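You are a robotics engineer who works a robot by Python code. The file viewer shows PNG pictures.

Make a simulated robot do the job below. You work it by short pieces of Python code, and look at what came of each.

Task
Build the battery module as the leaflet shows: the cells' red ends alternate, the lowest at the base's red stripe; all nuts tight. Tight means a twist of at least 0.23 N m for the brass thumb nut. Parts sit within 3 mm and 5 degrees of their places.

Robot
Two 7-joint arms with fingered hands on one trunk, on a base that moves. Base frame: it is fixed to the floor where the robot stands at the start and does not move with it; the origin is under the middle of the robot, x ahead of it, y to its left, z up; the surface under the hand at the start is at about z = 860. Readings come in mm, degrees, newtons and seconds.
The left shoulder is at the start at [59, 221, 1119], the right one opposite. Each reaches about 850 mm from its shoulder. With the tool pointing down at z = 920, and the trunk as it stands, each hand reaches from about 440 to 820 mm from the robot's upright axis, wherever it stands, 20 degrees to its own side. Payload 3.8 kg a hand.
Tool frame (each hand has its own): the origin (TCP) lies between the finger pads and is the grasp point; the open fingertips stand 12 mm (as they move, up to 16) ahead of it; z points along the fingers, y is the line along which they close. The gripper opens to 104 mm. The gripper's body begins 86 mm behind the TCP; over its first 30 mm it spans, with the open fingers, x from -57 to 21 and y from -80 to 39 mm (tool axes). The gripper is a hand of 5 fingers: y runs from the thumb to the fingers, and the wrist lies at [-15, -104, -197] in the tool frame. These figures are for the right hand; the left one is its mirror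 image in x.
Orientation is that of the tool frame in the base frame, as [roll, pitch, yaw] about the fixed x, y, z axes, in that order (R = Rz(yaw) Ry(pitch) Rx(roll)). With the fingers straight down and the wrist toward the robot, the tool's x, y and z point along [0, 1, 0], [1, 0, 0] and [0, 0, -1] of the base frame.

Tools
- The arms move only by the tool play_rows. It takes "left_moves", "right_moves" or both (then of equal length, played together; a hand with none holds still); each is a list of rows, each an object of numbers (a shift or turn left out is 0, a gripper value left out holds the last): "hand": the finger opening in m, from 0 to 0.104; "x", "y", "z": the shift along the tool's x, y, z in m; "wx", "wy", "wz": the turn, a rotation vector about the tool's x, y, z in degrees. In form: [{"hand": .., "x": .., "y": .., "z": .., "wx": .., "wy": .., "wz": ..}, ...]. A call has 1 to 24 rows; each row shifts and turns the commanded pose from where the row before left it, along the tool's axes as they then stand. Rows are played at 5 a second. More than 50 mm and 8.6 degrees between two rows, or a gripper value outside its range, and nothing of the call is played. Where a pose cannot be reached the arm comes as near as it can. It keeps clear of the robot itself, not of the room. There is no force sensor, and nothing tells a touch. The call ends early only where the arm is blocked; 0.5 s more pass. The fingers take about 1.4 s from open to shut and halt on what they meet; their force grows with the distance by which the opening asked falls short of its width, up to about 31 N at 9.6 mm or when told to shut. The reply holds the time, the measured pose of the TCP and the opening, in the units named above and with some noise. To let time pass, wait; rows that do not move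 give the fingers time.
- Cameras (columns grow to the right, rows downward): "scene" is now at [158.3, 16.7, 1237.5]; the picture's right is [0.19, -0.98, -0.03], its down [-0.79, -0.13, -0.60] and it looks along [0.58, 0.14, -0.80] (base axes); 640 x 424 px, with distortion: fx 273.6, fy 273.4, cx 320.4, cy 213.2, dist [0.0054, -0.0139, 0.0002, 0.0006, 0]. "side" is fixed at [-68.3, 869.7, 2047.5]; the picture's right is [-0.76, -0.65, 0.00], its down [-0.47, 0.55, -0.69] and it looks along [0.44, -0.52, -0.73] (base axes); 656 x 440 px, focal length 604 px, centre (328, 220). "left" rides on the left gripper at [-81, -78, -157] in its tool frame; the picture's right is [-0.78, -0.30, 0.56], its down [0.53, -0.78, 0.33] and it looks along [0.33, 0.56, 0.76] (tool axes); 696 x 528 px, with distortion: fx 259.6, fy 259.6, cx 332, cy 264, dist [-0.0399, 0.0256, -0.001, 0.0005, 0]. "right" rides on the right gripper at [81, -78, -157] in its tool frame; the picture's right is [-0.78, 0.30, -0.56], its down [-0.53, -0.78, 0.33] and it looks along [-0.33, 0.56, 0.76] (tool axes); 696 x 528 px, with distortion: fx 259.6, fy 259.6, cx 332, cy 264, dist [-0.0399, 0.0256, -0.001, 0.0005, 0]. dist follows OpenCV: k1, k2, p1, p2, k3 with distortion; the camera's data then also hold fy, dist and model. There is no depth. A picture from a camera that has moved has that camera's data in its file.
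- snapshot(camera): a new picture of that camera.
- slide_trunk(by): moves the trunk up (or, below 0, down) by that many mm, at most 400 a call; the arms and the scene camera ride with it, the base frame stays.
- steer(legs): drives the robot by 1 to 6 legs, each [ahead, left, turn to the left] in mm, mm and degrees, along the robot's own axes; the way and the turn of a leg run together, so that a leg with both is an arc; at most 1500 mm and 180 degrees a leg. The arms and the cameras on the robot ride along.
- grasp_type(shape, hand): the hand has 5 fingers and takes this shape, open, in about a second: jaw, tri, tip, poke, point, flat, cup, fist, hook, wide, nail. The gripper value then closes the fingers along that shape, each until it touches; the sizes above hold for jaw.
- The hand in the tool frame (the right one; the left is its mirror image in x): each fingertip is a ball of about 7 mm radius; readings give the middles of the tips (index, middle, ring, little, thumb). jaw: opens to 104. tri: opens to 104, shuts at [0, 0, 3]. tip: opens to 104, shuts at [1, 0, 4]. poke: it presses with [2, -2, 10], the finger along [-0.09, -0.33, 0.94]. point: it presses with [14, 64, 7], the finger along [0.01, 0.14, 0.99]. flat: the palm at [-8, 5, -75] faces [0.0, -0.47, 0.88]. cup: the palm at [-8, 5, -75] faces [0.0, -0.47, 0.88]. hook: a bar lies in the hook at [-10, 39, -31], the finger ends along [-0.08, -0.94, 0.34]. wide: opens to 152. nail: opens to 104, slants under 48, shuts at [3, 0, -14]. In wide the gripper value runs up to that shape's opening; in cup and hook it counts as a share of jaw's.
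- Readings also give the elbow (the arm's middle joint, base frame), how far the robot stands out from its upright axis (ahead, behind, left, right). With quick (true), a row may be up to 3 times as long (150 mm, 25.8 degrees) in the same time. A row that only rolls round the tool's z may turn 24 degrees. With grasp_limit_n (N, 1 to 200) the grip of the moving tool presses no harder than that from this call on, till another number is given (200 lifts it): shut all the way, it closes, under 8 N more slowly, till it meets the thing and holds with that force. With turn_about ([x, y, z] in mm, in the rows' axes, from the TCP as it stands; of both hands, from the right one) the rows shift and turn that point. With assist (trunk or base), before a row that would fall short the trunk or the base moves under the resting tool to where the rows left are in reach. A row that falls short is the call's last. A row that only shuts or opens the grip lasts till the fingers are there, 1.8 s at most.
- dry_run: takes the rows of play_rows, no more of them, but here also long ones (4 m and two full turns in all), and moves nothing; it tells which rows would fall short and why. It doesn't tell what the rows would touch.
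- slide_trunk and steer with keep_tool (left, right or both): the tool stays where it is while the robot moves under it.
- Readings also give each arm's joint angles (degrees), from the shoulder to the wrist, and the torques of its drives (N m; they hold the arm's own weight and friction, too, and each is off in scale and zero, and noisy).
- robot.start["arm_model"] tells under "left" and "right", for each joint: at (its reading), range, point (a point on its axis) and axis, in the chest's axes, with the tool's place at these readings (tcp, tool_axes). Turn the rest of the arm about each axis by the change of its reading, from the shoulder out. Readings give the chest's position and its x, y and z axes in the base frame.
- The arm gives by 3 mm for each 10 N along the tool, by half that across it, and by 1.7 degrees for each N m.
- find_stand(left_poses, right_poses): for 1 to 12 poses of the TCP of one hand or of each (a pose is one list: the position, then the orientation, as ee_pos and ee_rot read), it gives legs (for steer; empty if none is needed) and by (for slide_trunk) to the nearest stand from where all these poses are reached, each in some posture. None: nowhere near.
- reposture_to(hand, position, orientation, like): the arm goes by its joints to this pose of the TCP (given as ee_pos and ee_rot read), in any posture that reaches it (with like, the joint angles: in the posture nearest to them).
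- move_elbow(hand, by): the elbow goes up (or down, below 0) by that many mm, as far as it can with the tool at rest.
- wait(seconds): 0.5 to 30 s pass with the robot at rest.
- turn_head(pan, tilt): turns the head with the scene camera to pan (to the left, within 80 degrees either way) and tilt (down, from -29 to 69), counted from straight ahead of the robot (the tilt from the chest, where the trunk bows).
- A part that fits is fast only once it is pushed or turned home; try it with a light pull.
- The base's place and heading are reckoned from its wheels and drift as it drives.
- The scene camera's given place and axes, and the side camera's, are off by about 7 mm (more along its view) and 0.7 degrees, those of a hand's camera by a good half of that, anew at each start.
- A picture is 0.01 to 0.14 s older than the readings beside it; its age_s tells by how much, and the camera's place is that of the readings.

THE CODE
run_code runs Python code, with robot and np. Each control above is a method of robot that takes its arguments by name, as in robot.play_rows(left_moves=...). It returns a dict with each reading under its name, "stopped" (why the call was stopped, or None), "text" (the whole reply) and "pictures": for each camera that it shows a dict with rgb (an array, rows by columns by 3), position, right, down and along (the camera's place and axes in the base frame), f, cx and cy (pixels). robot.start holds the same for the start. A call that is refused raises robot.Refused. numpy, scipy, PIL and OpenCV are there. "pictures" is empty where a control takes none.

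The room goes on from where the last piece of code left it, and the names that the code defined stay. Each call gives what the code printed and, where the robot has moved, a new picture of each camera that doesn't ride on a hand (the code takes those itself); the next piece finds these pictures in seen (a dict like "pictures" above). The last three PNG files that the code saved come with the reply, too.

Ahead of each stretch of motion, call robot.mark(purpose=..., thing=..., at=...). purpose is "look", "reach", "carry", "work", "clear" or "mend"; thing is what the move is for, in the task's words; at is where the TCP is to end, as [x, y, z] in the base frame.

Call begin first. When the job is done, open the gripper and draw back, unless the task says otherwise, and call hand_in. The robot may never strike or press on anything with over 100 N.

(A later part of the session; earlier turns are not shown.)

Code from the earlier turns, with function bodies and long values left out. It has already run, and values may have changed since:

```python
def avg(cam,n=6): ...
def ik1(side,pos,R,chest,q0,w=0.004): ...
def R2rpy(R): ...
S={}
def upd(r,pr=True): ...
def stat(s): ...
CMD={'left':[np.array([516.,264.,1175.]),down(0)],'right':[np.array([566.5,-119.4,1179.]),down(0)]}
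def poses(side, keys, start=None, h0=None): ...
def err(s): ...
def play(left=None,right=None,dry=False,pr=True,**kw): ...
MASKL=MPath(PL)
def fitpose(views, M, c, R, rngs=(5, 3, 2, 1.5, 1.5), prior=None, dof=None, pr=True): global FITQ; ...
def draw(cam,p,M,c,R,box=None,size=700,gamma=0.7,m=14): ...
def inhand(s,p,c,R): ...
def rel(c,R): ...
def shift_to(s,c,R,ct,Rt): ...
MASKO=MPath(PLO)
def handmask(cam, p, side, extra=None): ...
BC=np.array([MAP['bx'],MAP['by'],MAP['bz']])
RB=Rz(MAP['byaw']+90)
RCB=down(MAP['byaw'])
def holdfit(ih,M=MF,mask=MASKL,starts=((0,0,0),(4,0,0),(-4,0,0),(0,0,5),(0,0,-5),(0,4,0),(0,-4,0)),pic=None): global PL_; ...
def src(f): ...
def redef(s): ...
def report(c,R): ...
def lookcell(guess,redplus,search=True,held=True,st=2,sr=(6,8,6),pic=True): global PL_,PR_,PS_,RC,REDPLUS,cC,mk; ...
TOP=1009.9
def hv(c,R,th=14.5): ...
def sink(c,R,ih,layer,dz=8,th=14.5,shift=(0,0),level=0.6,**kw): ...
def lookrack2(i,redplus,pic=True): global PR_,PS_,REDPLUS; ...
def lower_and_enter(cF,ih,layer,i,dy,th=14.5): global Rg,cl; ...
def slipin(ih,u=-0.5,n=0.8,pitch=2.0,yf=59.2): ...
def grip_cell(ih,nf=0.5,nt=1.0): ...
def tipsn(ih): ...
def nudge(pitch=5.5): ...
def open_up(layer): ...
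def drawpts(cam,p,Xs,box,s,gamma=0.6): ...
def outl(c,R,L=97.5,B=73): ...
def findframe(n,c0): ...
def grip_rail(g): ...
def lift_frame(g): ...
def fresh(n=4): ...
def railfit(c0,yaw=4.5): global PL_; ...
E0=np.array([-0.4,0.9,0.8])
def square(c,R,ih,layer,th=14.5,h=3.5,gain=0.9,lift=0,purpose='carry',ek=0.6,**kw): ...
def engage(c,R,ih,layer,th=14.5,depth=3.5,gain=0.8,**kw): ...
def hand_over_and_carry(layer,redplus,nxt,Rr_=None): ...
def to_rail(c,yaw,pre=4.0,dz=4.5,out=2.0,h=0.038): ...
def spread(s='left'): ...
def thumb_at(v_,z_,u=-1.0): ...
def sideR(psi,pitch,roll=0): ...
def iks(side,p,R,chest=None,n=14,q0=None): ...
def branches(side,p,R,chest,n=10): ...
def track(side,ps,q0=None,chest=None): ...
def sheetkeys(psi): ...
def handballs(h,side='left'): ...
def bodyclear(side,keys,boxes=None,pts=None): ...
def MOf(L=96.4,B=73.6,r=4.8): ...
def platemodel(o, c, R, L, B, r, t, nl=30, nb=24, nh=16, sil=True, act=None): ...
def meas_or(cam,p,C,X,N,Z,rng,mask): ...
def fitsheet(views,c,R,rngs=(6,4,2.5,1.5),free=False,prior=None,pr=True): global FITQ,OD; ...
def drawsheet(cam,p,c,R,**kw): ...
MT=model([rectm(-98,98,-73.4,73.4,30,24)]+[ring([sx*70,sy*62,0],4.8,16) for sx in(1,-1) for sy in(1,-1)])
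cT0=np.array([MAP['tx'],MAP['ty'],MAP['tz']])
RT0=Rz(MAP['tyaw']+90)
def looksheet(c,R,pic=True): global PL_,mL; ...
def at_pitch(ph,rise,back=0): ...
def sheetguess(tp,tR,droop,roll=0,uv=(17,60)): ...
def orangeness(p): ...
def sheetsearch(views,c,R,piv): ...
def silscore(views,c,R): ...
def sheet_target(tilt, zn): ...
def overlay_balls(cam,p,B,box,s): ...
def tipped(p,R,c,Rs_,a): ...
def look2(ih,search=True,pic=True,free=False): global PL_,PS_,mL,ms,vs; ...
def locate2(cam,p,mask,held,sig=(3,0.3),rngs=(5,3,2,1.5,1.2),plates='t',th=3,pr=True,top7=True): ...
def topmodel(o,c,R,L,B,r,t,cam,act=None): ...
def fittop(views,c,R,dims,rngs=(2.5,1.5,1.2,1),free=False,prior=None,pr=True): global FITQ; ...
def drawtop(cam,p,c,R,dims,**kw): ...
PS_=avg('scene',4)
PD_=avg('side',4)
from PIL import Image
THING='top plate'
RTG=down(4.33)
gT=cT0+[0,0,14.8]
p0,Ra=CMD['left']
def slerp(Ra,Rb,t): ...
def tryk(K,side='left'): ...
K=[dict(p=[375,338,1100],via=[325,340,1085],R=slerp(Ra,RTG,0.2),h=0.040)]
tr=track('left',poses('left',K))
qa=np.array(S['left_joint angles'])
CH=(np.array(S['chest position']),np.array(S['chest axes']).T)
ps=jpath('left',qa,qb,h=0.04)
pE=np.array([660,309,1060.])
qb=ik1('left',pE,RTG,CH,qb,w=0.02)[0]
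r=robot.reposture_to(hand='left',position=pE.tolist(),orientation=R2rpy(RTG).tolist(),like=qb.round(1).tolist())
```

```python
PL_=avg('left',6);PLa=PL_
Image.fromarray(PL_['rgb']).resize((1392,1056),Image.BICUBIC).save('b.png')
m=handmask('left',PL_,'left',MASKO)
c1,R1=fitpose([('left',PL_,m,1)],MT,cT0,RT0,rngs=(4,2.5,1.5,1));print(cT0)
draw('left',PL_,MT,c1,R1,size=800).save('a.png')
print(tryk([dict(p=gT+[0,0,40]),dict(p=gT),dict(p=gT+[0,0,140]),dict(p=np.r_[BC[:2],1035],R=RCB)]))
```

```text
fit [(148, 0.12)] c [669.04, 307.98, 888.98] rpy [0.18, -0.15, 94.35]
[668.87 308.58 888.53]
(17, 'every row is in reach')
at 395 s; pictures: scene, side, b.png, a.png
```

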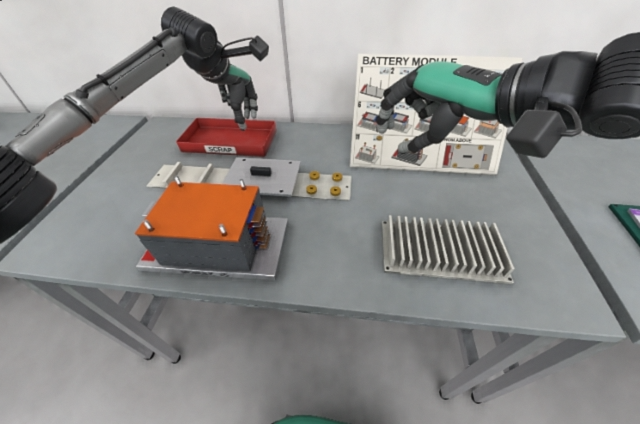

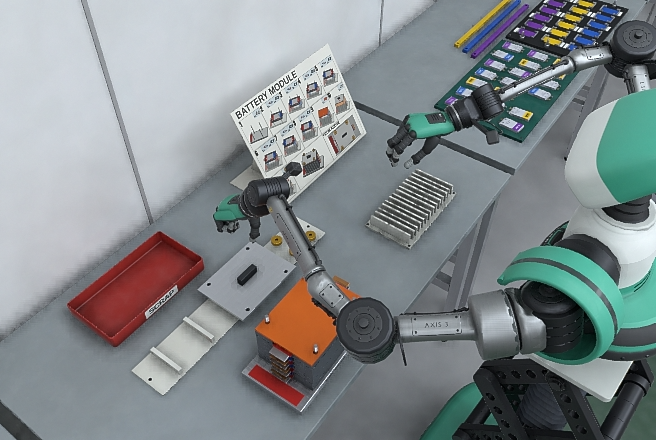

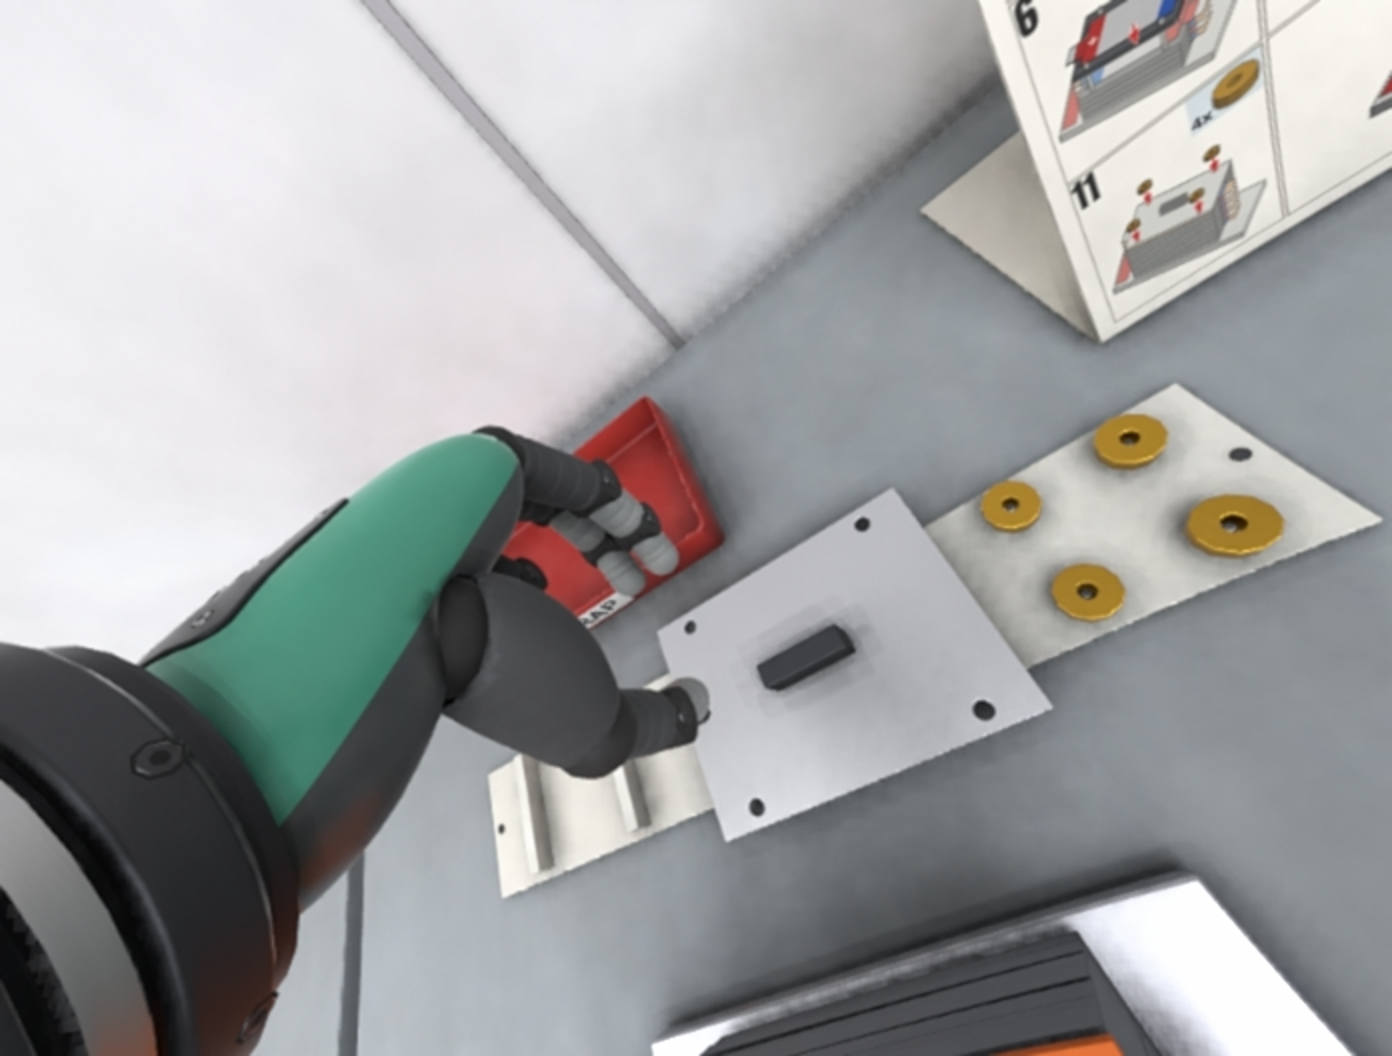

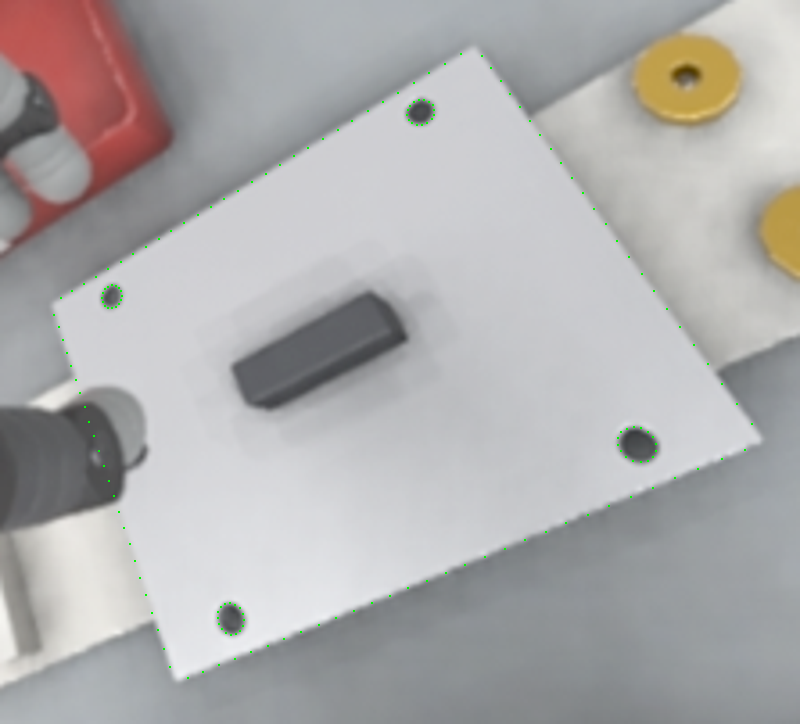

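```python
gT=np.array([668.9,307.7,903.6])
K=[dict(p=gT+[0,0,28],h=0.032),dict(p=gT+[0,0,8],h=0.028,n=1),dict(p=gT+[0,0,0.3],h=0.024,n=1),dict(p=gT+[0,0,0.2],h=0.014,n=1),dict(p=gT+[0,0,0.1],h=0.0,n=2),dict(p=gT,n=1)]
robot.mark(purpose='reach',thing=THING,at=gT.round().tolist())
play(K,grasp_limit_n=25);stat('left')
PL_=avg('left',5);PLb=PL_
c,R=fitpose([('left',PL_,MASKL,1)],MT,cT0,RT0,rngs=(5,3,2,1.5,1));ih=inhand('left',PL_,c,R);print(ih[0],R2rpy(ih[1]))
draw('left',PL_,MT,c,R,size=900).save('a.png');Image.fromarray(PL_['rgb']).resize((1392,1056),Image.BICUBIC).save('b.png')
```

```text
left t 397.9 n 10 at [668.5, 307.0, 903.2] err [-0.4 -0.7 -0.4] [-0.21, 0.18, -0.03] w 14.6 q [62.9, 38.5, -62.0, 59.9, 50.3, -51.4, 27.1]
left [668.5, 307.0, 903.2] [-179.8, 0.2, 94.3] w 14.6 q [62.9, 38.5, -62.0, 59.9, 50.3, -51.4, 27.1] tq [18.6, 2.9, 5.82, 5.3, -0.28, 0.8, 0.01] tips [[-8.6, 14.2, 2.4], [9.6, 14.1, 2.9], [24.0, -6.0, -64.2], [36.2, -7.1, -68.8], [0.1, -10.5, 1.3]]
fit [(129, 0.15)] c [667.91, 307.09, 888.27] rpy [0.02, -0.23, 94.25]
[ 0.23 -0.08 13.74] [179.81   0.44  -0.01]
at 398 s; pictures: scene, side, a.png, b.png
```

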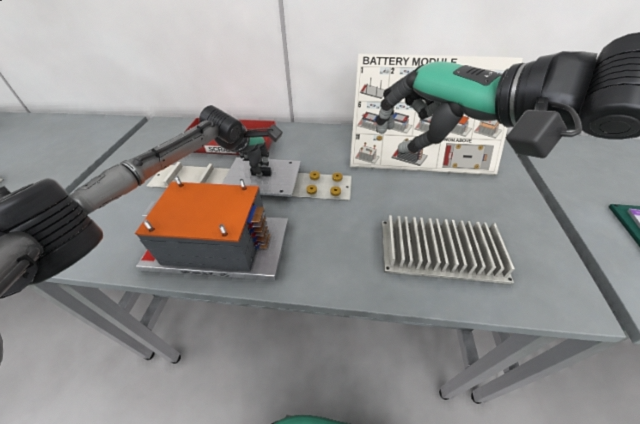

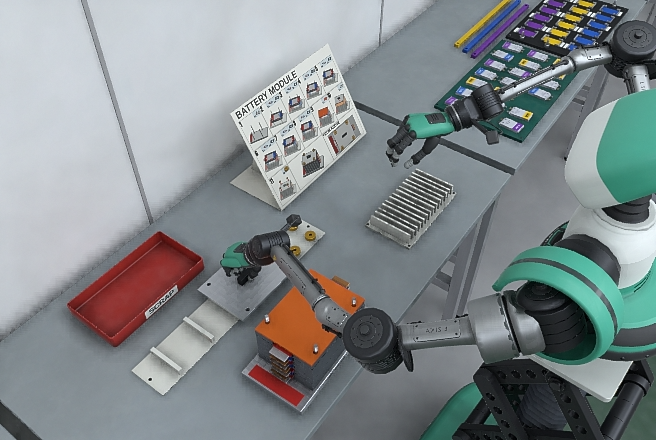

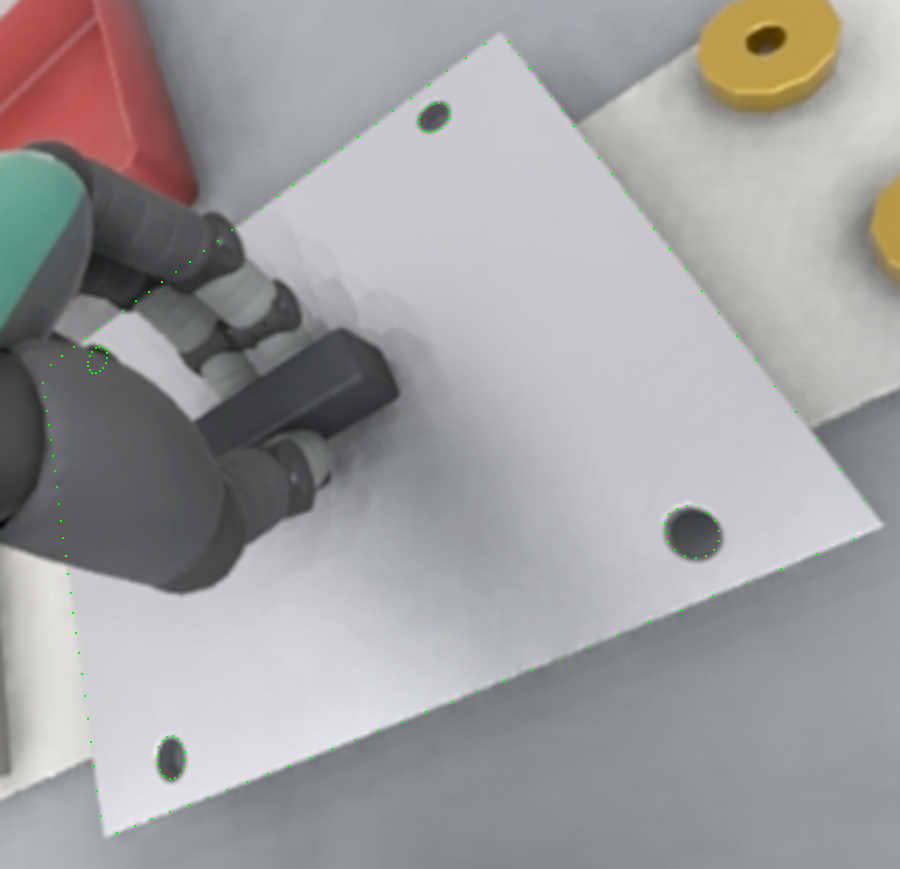

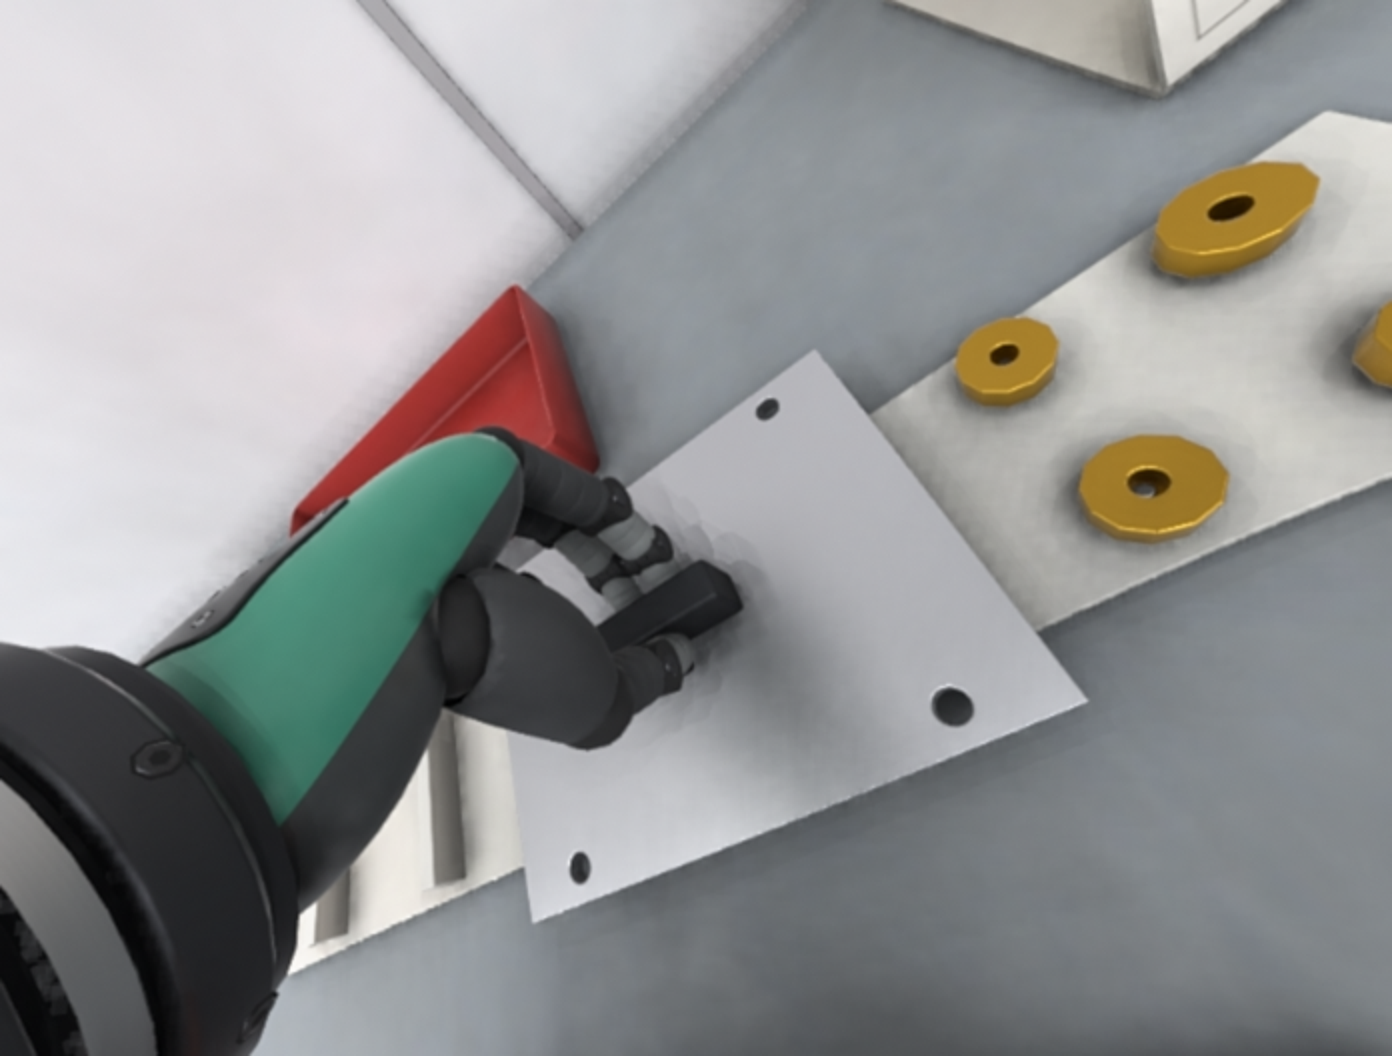

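```python
robot.mark(purpose='carry',thing=THING,at=[437,335,1040])
play([dict(p=gT+[0,0,6],n=1),dict(p=gT+[0,0,18],n=1),dict(p=gT+[-1,0,40],n=1)]);stat('left')
c,R,ih=holdfit(ih,MT);draw('left',PL_,MT,c,R,size=700).save('a.png')
```

```text
left t 399.0 n 3 at [668.0, 307.3, 943.3] err [ 0.1 -0.4 -0.3] [-0.22, 0.28, -0.03] w 14.5 q [66.5, 40.9, -62.7, 63.9, 52.3, -55.8, 27.9]
left [668.0, 307.3, 943.3] [-179.7, 0.2, 94.3] w 14.5 q [66.5, 40.9, -62.7, 63.9, 52.3, -55.8, 27.9] tq [21.66, 3.16, 8.19, 5.29, -0.59, 1.29, -0.04] tips [[-7.8, 14.3, 3.6], [9.6, 12.8, 3.4], [25.5, -4.0, -65.9], [37.5, -5.3, -69.7], [-1.4, -11.1, 1.3]]
held (123, 0.14) [ 0.46 -0.2  14.5 ] [-179.27    1.46   -2.59] world rpy [ 0.96 -1.24 96.95]
at 399 s; pictures: scene, side, a.png
```

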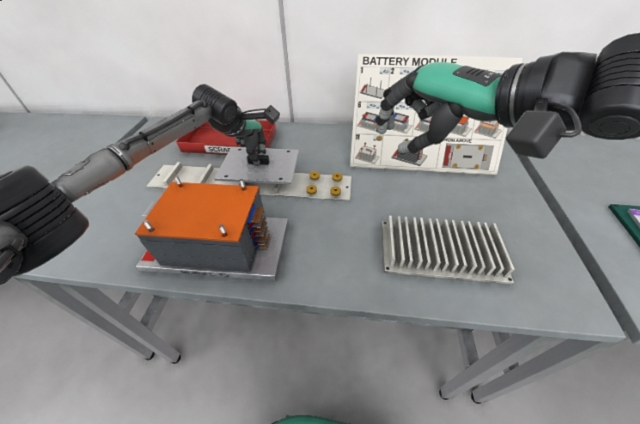

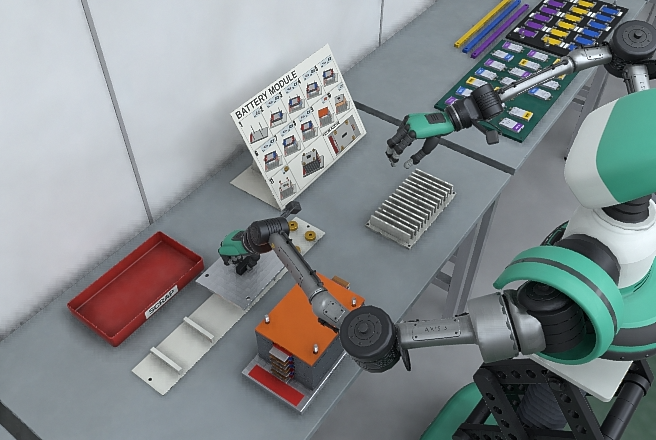

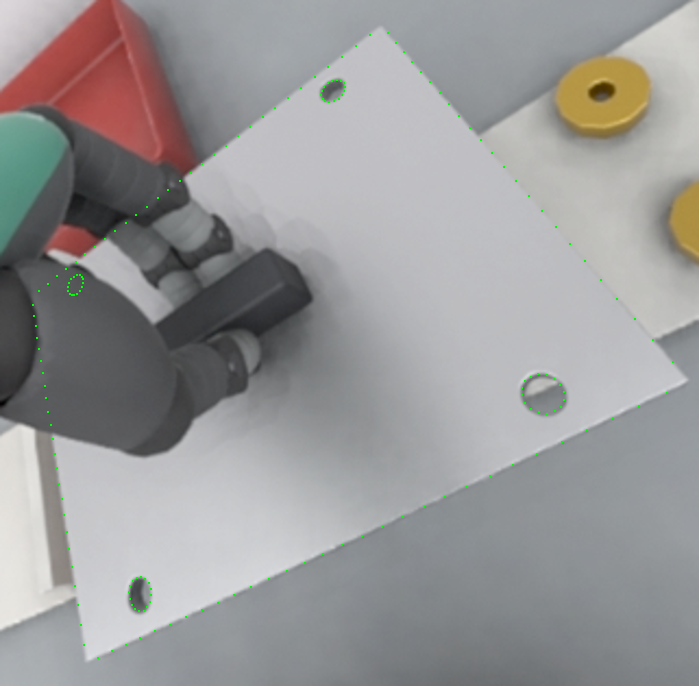

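```python
TH=6.0
p1,R1=shift_to('left',c,R,np.array([BC[0],BC[1],TOP+TH+8]),RB);print(p1,R2rpy(R1))
K=[dict(p=[600,315,1060],via=[666,308,1058],n=5,R=slerp(CMD['left'][1],R1,0.4)),dict(p=p1+[12,-1,12],R=R1,v=34),dict(p=p1,n=2)]
pts=ih[0]+np.array([[x,y,-6] for x in np.linspace(-98,98,15) for y in np.linspace(-73,73,12)])@ih[1].T
bodyclear('left',K,boxes=['module','tabs'],pts=pts)
robot.mark(purpose='carry',thing=THING,at=p1.round().tolist())
play(K)
c,R,ih=holdfit(ih,MT);print(rel(c,R));Image.fromarray(PL_['rgb']).resize((1392,1056),Image.BICUBIC).save('b.png');stat('left')
```

```text
[ 435.52  335.4  1040.21] [178.98   1.19  93.35]
left {'module': (32.3, 11), 'tabs': (42.5, 11), 'rods': (9.3, 11)}
left t 401.8 n 12 at [434.2, 335.3, 1040.7] err [-1.32 -0.1   0.49] [-0.21, 0.1, 0.05] w 13.9 q [56.5, 93.1, -56.7, 127.8, 63.5, -57.4, 47.7]
held (124, 0.14) [ 1.23 -0.56 14.99] [-178.55    1.46   -0.36] world rpy [ 0.47  0.08 93.76]
([-1.54, 0.68, 146.42], [-0.12, 0.47, -2.23])
left [434.2, 335.3, 1040.7] [179.1, 1.4, 93.4] w 13.9 q [56.5, 93.1, -56.7, 127.8, 63.5, -57.4, 47.7] tq [10.29, 6.36, 9.39, 1.31, -0.92, 0.92, -0.03] tips [[-7.8, 14.3, 3.6], [10.3, 13.0, 3.7], [25.5, -4.0, -65.9], [37.5, -5.3, -69.7], [1.0, -11.0, 2.6]]
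at 402 s; pictures: scene, side, b.png
```

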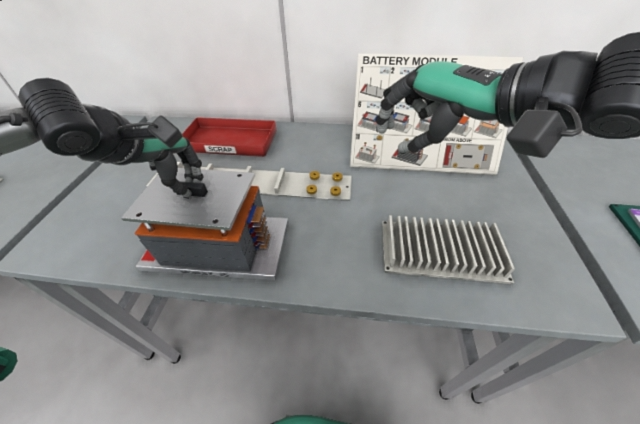

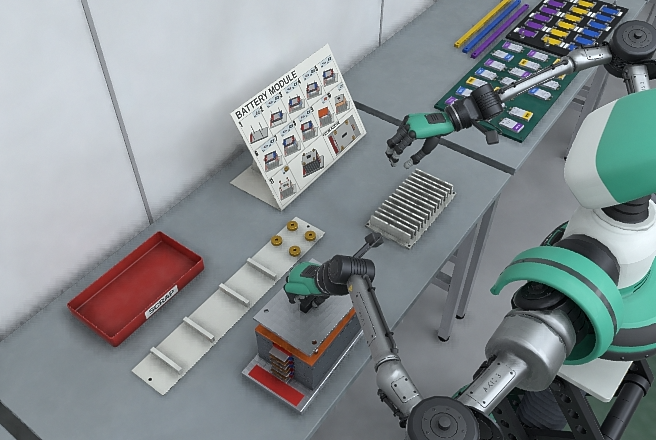

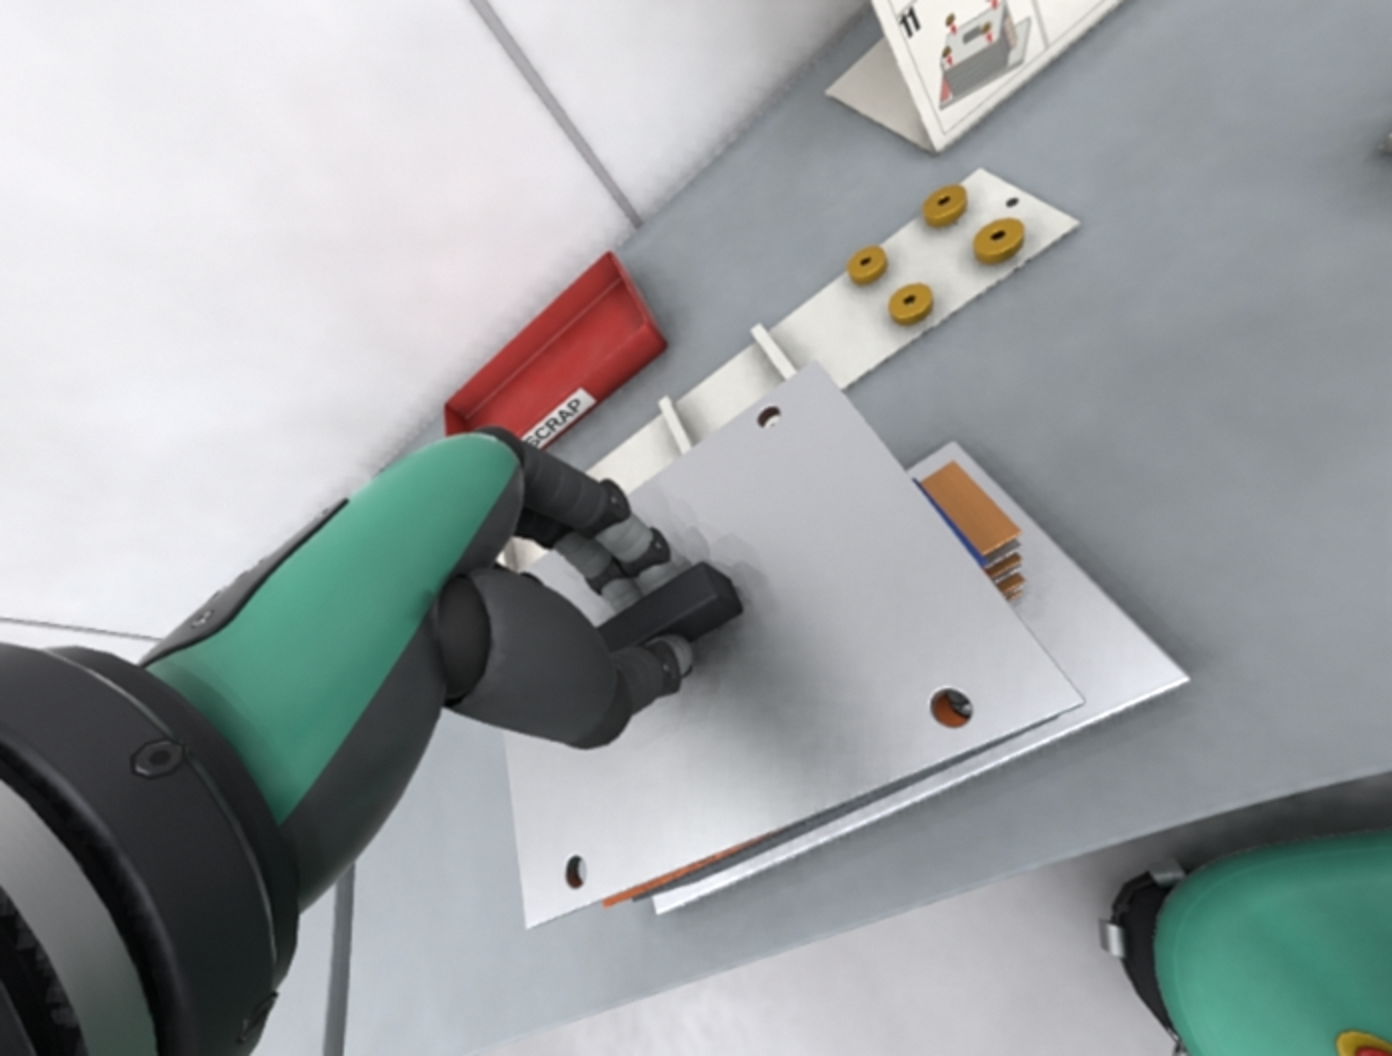

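```python
PD=np.array([98,73.4,4.9,6.0])
redef('''
def checkp(ih,n=3,free=False):
    global PL_,PS_,PD_,vs,PD
    c,R,_=quiet(holdfit,ih,MT);PS_=avg('scene',n);PD_=avg('side',n);vs=[]
    for cam,p,wt in(('left',PL_,1),('scene',PS_,1),('side',PD_,0.6)):
        m=MASKL if cam=='left' else handmask(cam,p,'left')
        locate(cam,p,m,(c,R),stack=107,z0=112,plates='',th=6,win=False,pr=False);vs.append((cam,p,m,wt));print(cam,(p['C']-CAL[cam]).round(2),end=' ')
    print()
    for v in vs[:2]: c1,R1=fittop([v],c,R,PD,rngs=(3,2,1.5,1))
    if free: c,R,d=fittop(vs,c,R,PD,free=True)
    else: c,R=fittop(vs,c,R,PD)
    H=hv(c,R,PD[3]);hcat([drawtop(cam,p,c,R,PD,size=560) for cam,p,m,wt in vs],'a.png')
    return c,R,inhand('left',PL_,c,R),H
''')
c,R,ih,H=checkp(ih,free=True)
```

```text
code20:4: RuntimeWarning: invalid value encountered in divide
  return a+(b-a)*t[:,None],np.tile((b-a)/np.linalg.norm(b-a),(n,1))
left [-0.43  0.88  0.5  -0.06 -0.04  0.01] scene [ 0.13  0.17  0.02 -0.02  0.02 -0.02] side [-0.02  0.07 -0.04 -0.02 -0.01 -0.  ] 
top fit [(133, 0.26)] ([-1.84, 1.8, 145.69], [0.26, 0.07, -2.28]) 
top fit [(101, 0.2)] ([-3.55, -0.33, 147.62], [-0.43, 0.49, -2.49]) 
top fit [(135, 0.2), (99, 0.24), (92, 0.29)] ([-2.46, 1.54, 146.65], [-0.08, 0.18, -2.16]) [97.79, 72.62, 4.86, 7.19]
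FL [0.35, -0.57, 9.17] FR [-4.9, -1.02, 9.32] NL [-0.05, 4.08, 9.58] NR [-5.3, 3.63, 9.73]
at 402 s; pictures: a.png
```

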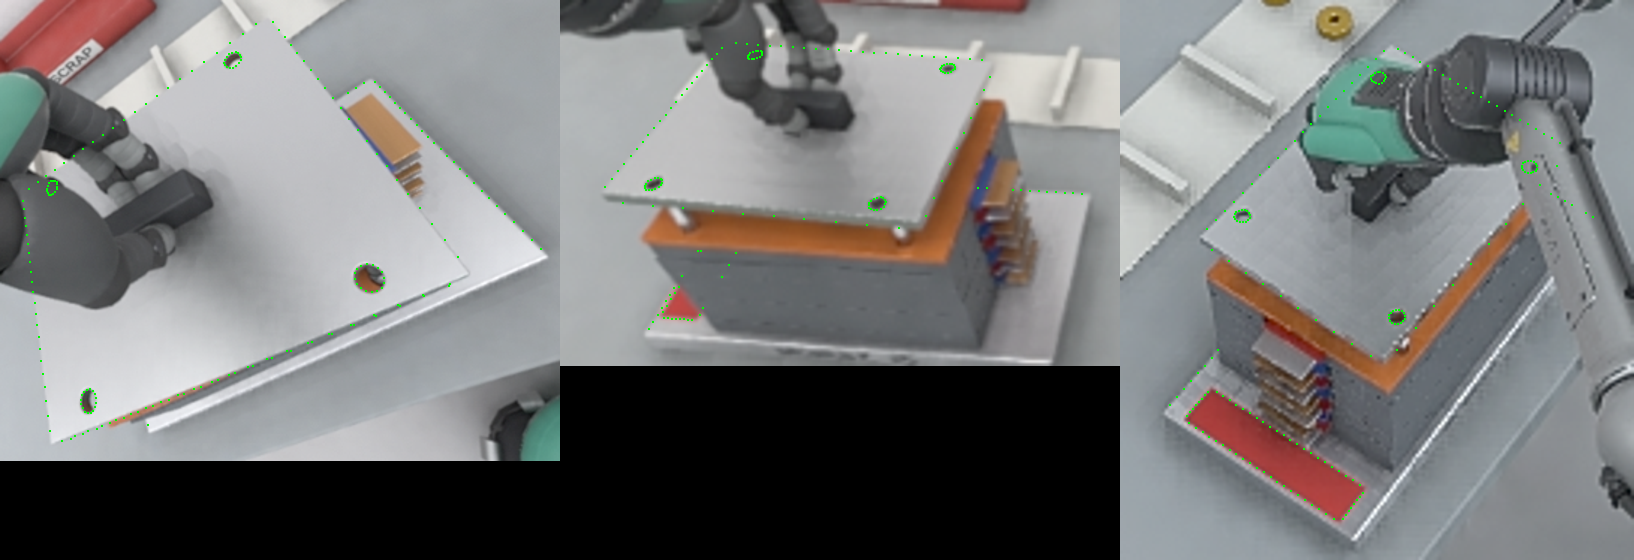

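```python
PD=np.array([97.8,72.8,4.9,7.0])
redef('''
def locate3(cam,p,mask,held,sig=(0.8,0.08),rngs=(3,2,1.5,1.2),th=7):
    o=p['position'];X,T=static(MAP,o,z0=111,z1=127,plates='')
    v=~occl(o,X,BC+[0,0,107],RB,th=106.5,win=False);X,T=X[v],T[v]
    M=topmodel(o,cSh,RSh,*TD,cam)[0];k=(np.abs(M[0][:,1])>71)|(np.abs(M[0][:,0])>96);X,T=model([(X,T),place((M[0][k],M[1][k]),cSh,RSh)])
    v=~occl(o,X,*held,th=th,L=102,B=77,win=False);X,T=X[v],T[v]
    E=np.zeros(6);sg=np.array([sig[0]]*3+[sig[1]]*3)
    for rng in rngs:
        ok,uv,nr=measure_edges(cam,p,CAL[cam]+E,X,T,rng,mask)
        for it in range(2):
            g=lambda e:((fproj(p,CAL[cam]+e,X[ok])-uv[ok])*nr[ok]).sum(1)
            w=1/np.sqrt(1+(g(E)/(0.4*rng))**2)
            E=least_squares(lambda e:np.r_[w*g(e),0.8*e/sg],E,method='lm').x
    p['C']=CAL[cam]+E;p['vis']=(X[ok],T[ok]);print('loc',cam,ok.sum(),np.median(np.abs(g(E))).round(2),E.round(2))
''')
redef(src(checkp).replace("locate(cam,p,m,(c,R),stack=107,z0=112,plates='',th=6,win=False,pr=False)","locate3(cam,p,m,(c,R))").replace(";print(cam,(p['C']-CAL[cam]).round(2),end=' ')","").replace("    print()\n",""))
c,R,ih,H=checkp(ih,n=5,free=True)
holepics(c,R,[('scene',PS_),('side',PD_),('left',PL_)])
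```

```text
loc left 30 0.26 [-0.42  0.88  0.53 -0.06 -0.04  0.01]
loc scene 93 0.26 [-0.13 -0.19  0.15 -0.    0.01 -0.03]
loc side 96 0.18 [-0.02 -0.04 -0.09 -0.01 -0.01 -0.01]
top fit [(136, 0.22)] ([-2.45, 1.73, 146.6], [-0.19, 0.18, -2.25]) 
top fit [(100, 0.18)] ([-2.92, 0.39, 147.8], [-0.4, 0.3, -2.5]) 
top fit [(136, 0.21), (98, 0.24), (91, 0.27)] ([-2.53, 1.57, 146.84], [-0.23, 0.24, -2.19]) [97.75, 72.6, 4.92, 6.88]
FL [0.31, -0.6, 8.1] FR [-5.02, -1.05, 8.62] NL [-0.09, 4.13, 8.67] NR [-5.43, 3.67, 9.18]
at 402 s; pictures: a.png, b.png
```

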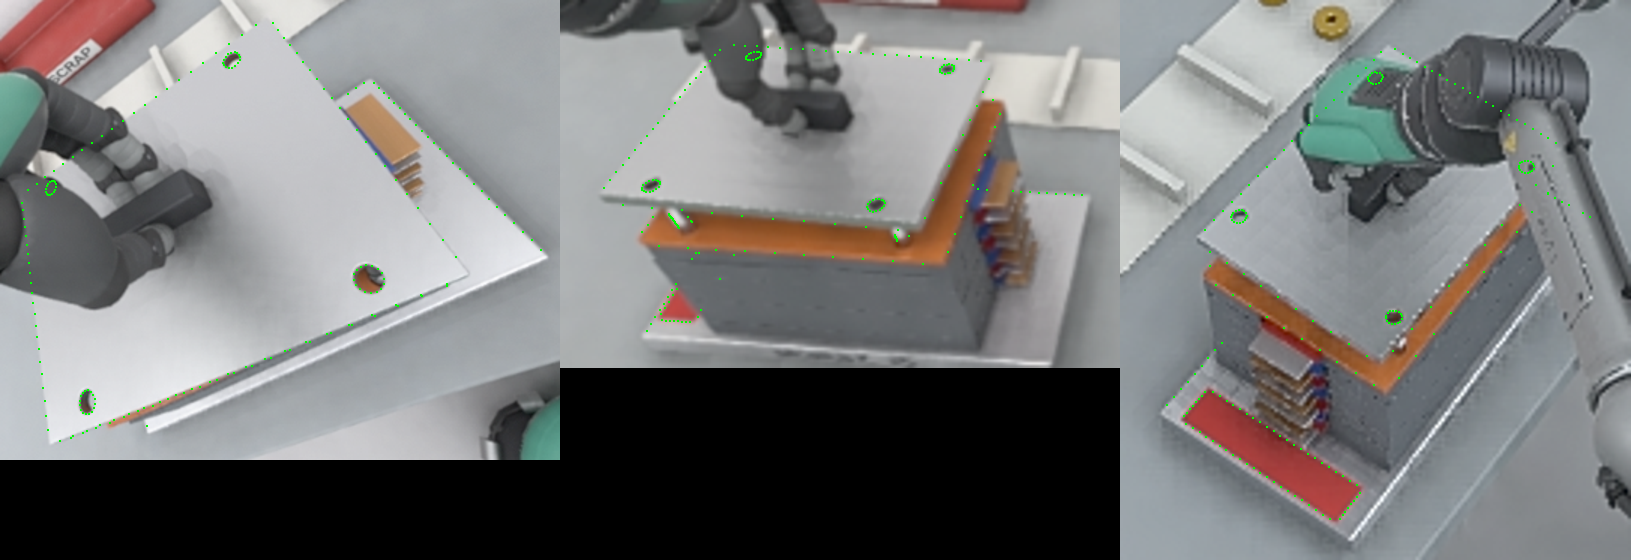

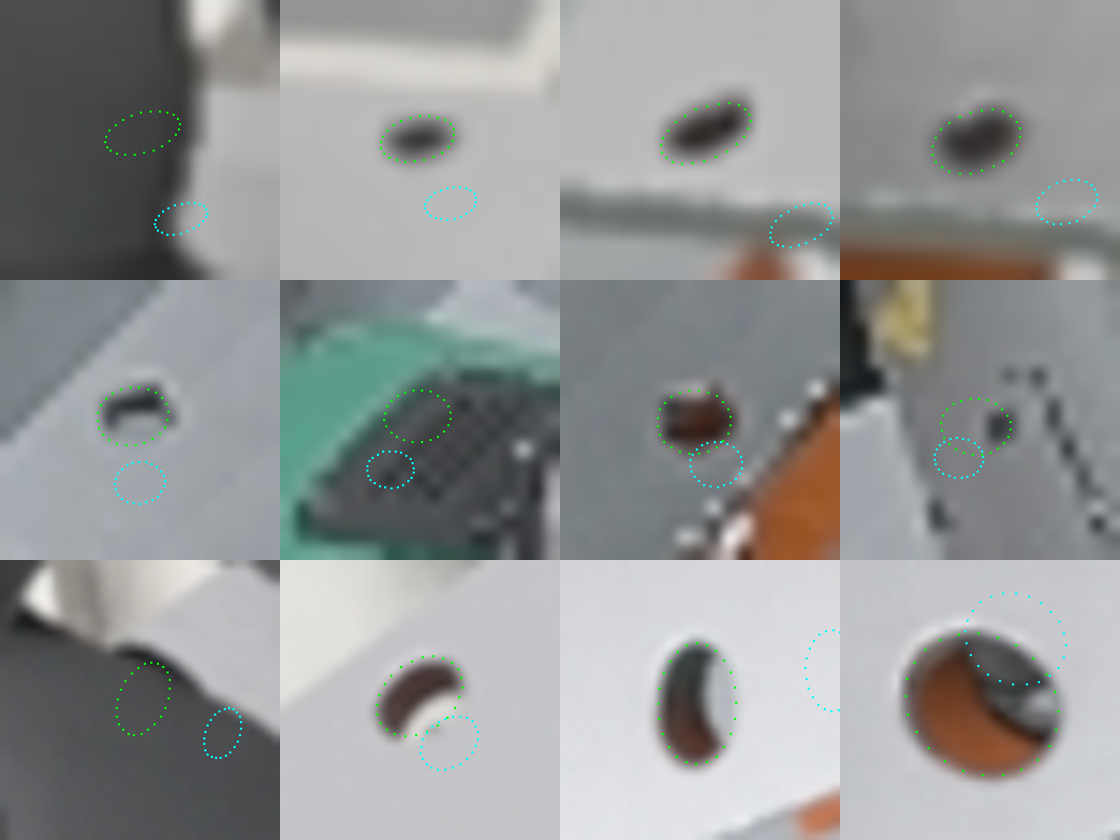

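```python
p1,R1=shift_to('left',c-[0,0.3,0],R,np.array([BC[0],BC[1],TOP+7+3.2]),RB);p0,Ra=CMD['left']
p=p0+0.9*(p1-p0)+0.6*(err('left')[0]-E0);p[2]=p1[2];Rr=slerp(Ra,R1,0.95);print(p-p0)
robot.mark(purpose='carry',thing=THING,at=p.round().tolist())
play([dict(p=p,R=Rr,n=2)])
c,R,ih,H=checkp(ih,n=4);stat('left')
holepics(c,R,[('scene',PS_),('left',PL_)])
```

```text
[ 1.7  -1.75 -5.44]
left t 402.6 n 2 at [436.5, 333.6, 1034.4] err [-0.72 -0.04 -0.36] [-0.22, 0.14, -0.13] w 13.9 q [56.0, 91.9, -57.0, 128.1, 60.5, -58.6, 51.2]
loc left 30 0.19 [ 0.23 -0.27 -0.02 -0.    0.01 -0.03]
loc scene 76 0.24 [-0.3  -0.18 -0.06  0.   -0.02 -0.03]
loc side 95 0.18 [-0.03 -0.04 -0.05 -0.01 -0.01 -0.02]
top fit [(134, 0.21)] ([-0.83, -0.76, 141.25], [0.04, -0.09, -0.56]) 
top fit [(98, 0.17)] ([-0.95, -1.63, 142.73], [-0.11, 0.03, -0.73]) 
top fit [(133, 0.24), (97, 0.27), (90, 0.25)] ([-0.83, -0.77, 141.53], [-0.1, -0.01, -0.58]) 
FL [-0.07, -1.34, 3.21] FR [-1.47, -1.47, 3.45] NL [-0.2, -0.1, 3.22] NR [-1.59, -0.24, 3.46] 
left [436.5, 333.6, 1034.4] [178.9, 1.2, 95.3] w 13.9 q [56.0, 91.9, -57.0, 128.1, 60.5, -58.6, 51.2] tq [10.01, 6.29, 9.01, 1.43, -1.21, 1.05, -0.05] tips [[-7.8, 14.3, 3.6], [10.3, 13.0, 3.7], [25.5, -4.0, -65.9], [37.5, -5.3, -69.7], [0.7, -12.6, 1.9]]
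at 403 s; pictures: scene, side, a.png, b.png
```

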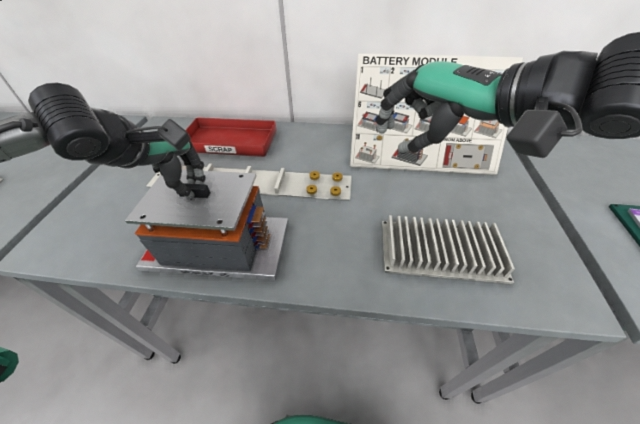

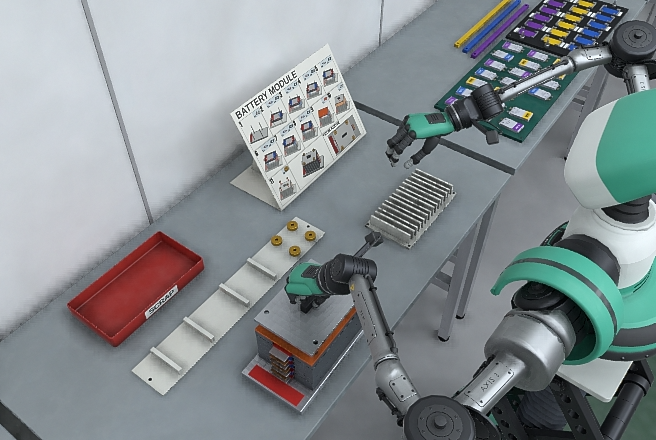

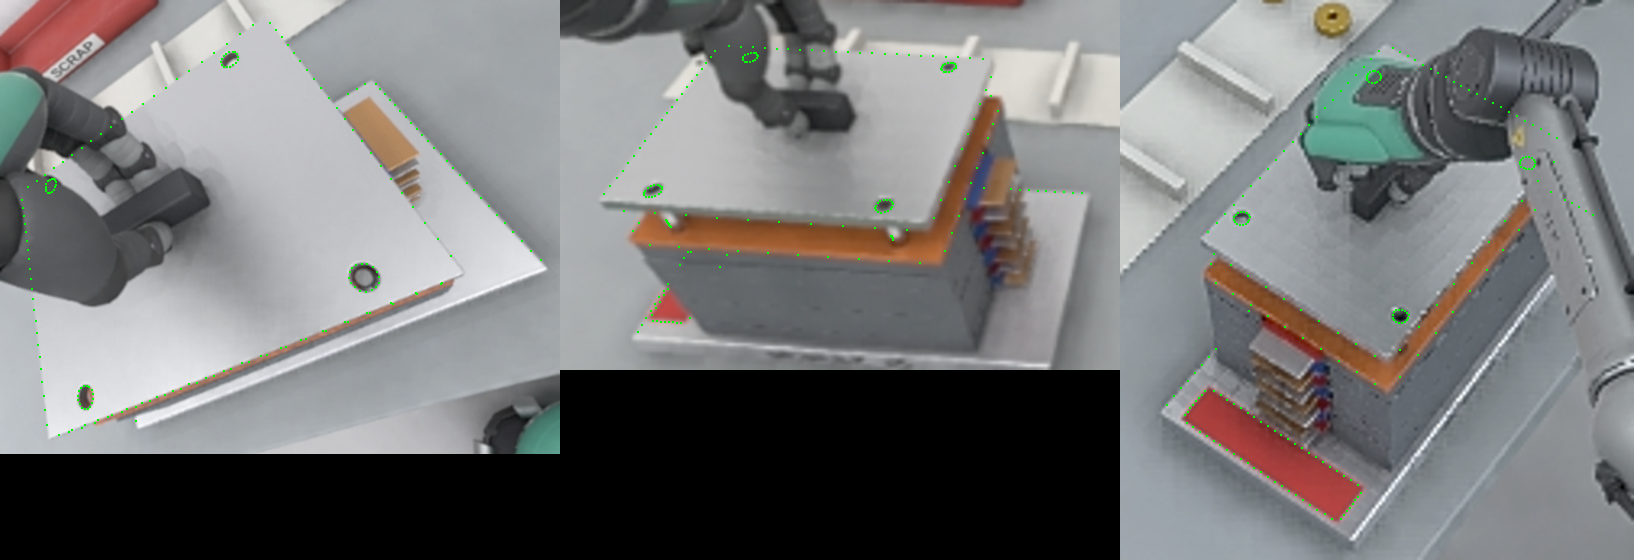

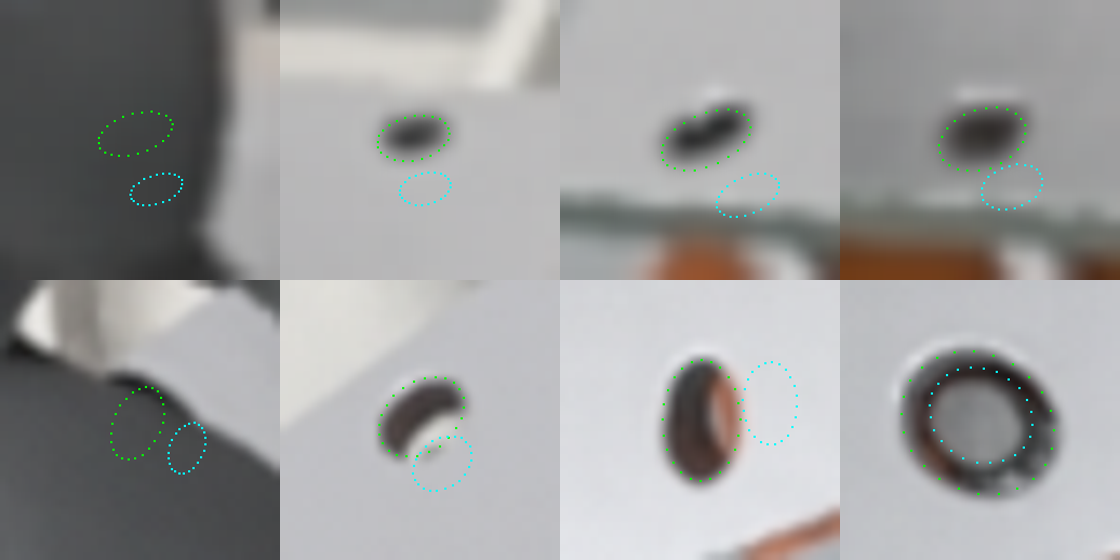

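```python
p1,R1=shift_to('left',c+[0.2,-0.1,0],R,np.array([BC[0],BC[1],TOP+7+2.0]),RB);p0,Ra=CMD['left'];print(p1-p0)
robot.mark(purpose='carry',thing=THING,at=p1.round().tolist())
play([dict(p=p1,R=R1,n=1)])
c,R,ih,H=checkp(ih,n=4);stat('left')
holepics(c,R,[('scene',PS_),('left',PL_)])
```

```text
[ 0.64  0.86 -1.33]
left t 403.1 n 1 at [438.0, 334.9, 1033.0] err [ 0.14  0.4  -0.43] [-0.32, 0.13, -0.2] w 13.9 q [55.8, 91.5, -57.1, 127.8, 60.0, -58.8, 51.7]
loc left 30 0.23 [ 0.33  0.05 -0.03 -0.03  0.01 -0.03]
loc scene 84 0.27 [-0.18 -0.13 -0.01 -0.   -0.   -0.04]
loc side 95 0.18 [-0.03 -0.04  0.04 -0.01 -0.01 -0.01]
top fit [(134, 0.2)] ([1.17, -0.33, 139.71], [0.04, 0.08, -0.15]) 
top fit [(99, 0.2)] ([0.02, -1.28, 141.01], [-0.34, 0.05, -0.26]) 
top fit [(134, 0.19), (97, 0.23), (89, 0.24)] ([1.13, -0.32, 139.78], [-0.08, 0.16, -0.15]) 
FL [1.31, -0.47, 1.33] FR [0.94, -0.51, 1.48] NL [1.28, -0.15, 1.69] NR [0.91, -0.18, 1.84] 
left [438.0, 334.9, 1033.0] [178.9, 1.2, 95.8] w 13.9 q [55.8, 91.5, -57.1, 127.8, 60.0, -58.8, 51.7] tq [10.13, 7.33, 9.19, 1.59, -1.04, 1.01, -0.04] tips [[-7.8, 14.3, 3.6], [10.3, 13.0, 3.7], [25.5, -4.0, -65.9], [37.5, -5.3, -69.7], [0.7, -11.2, 1.9]]
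at 403 s; pictures: scene, side, a.png, b.png
```

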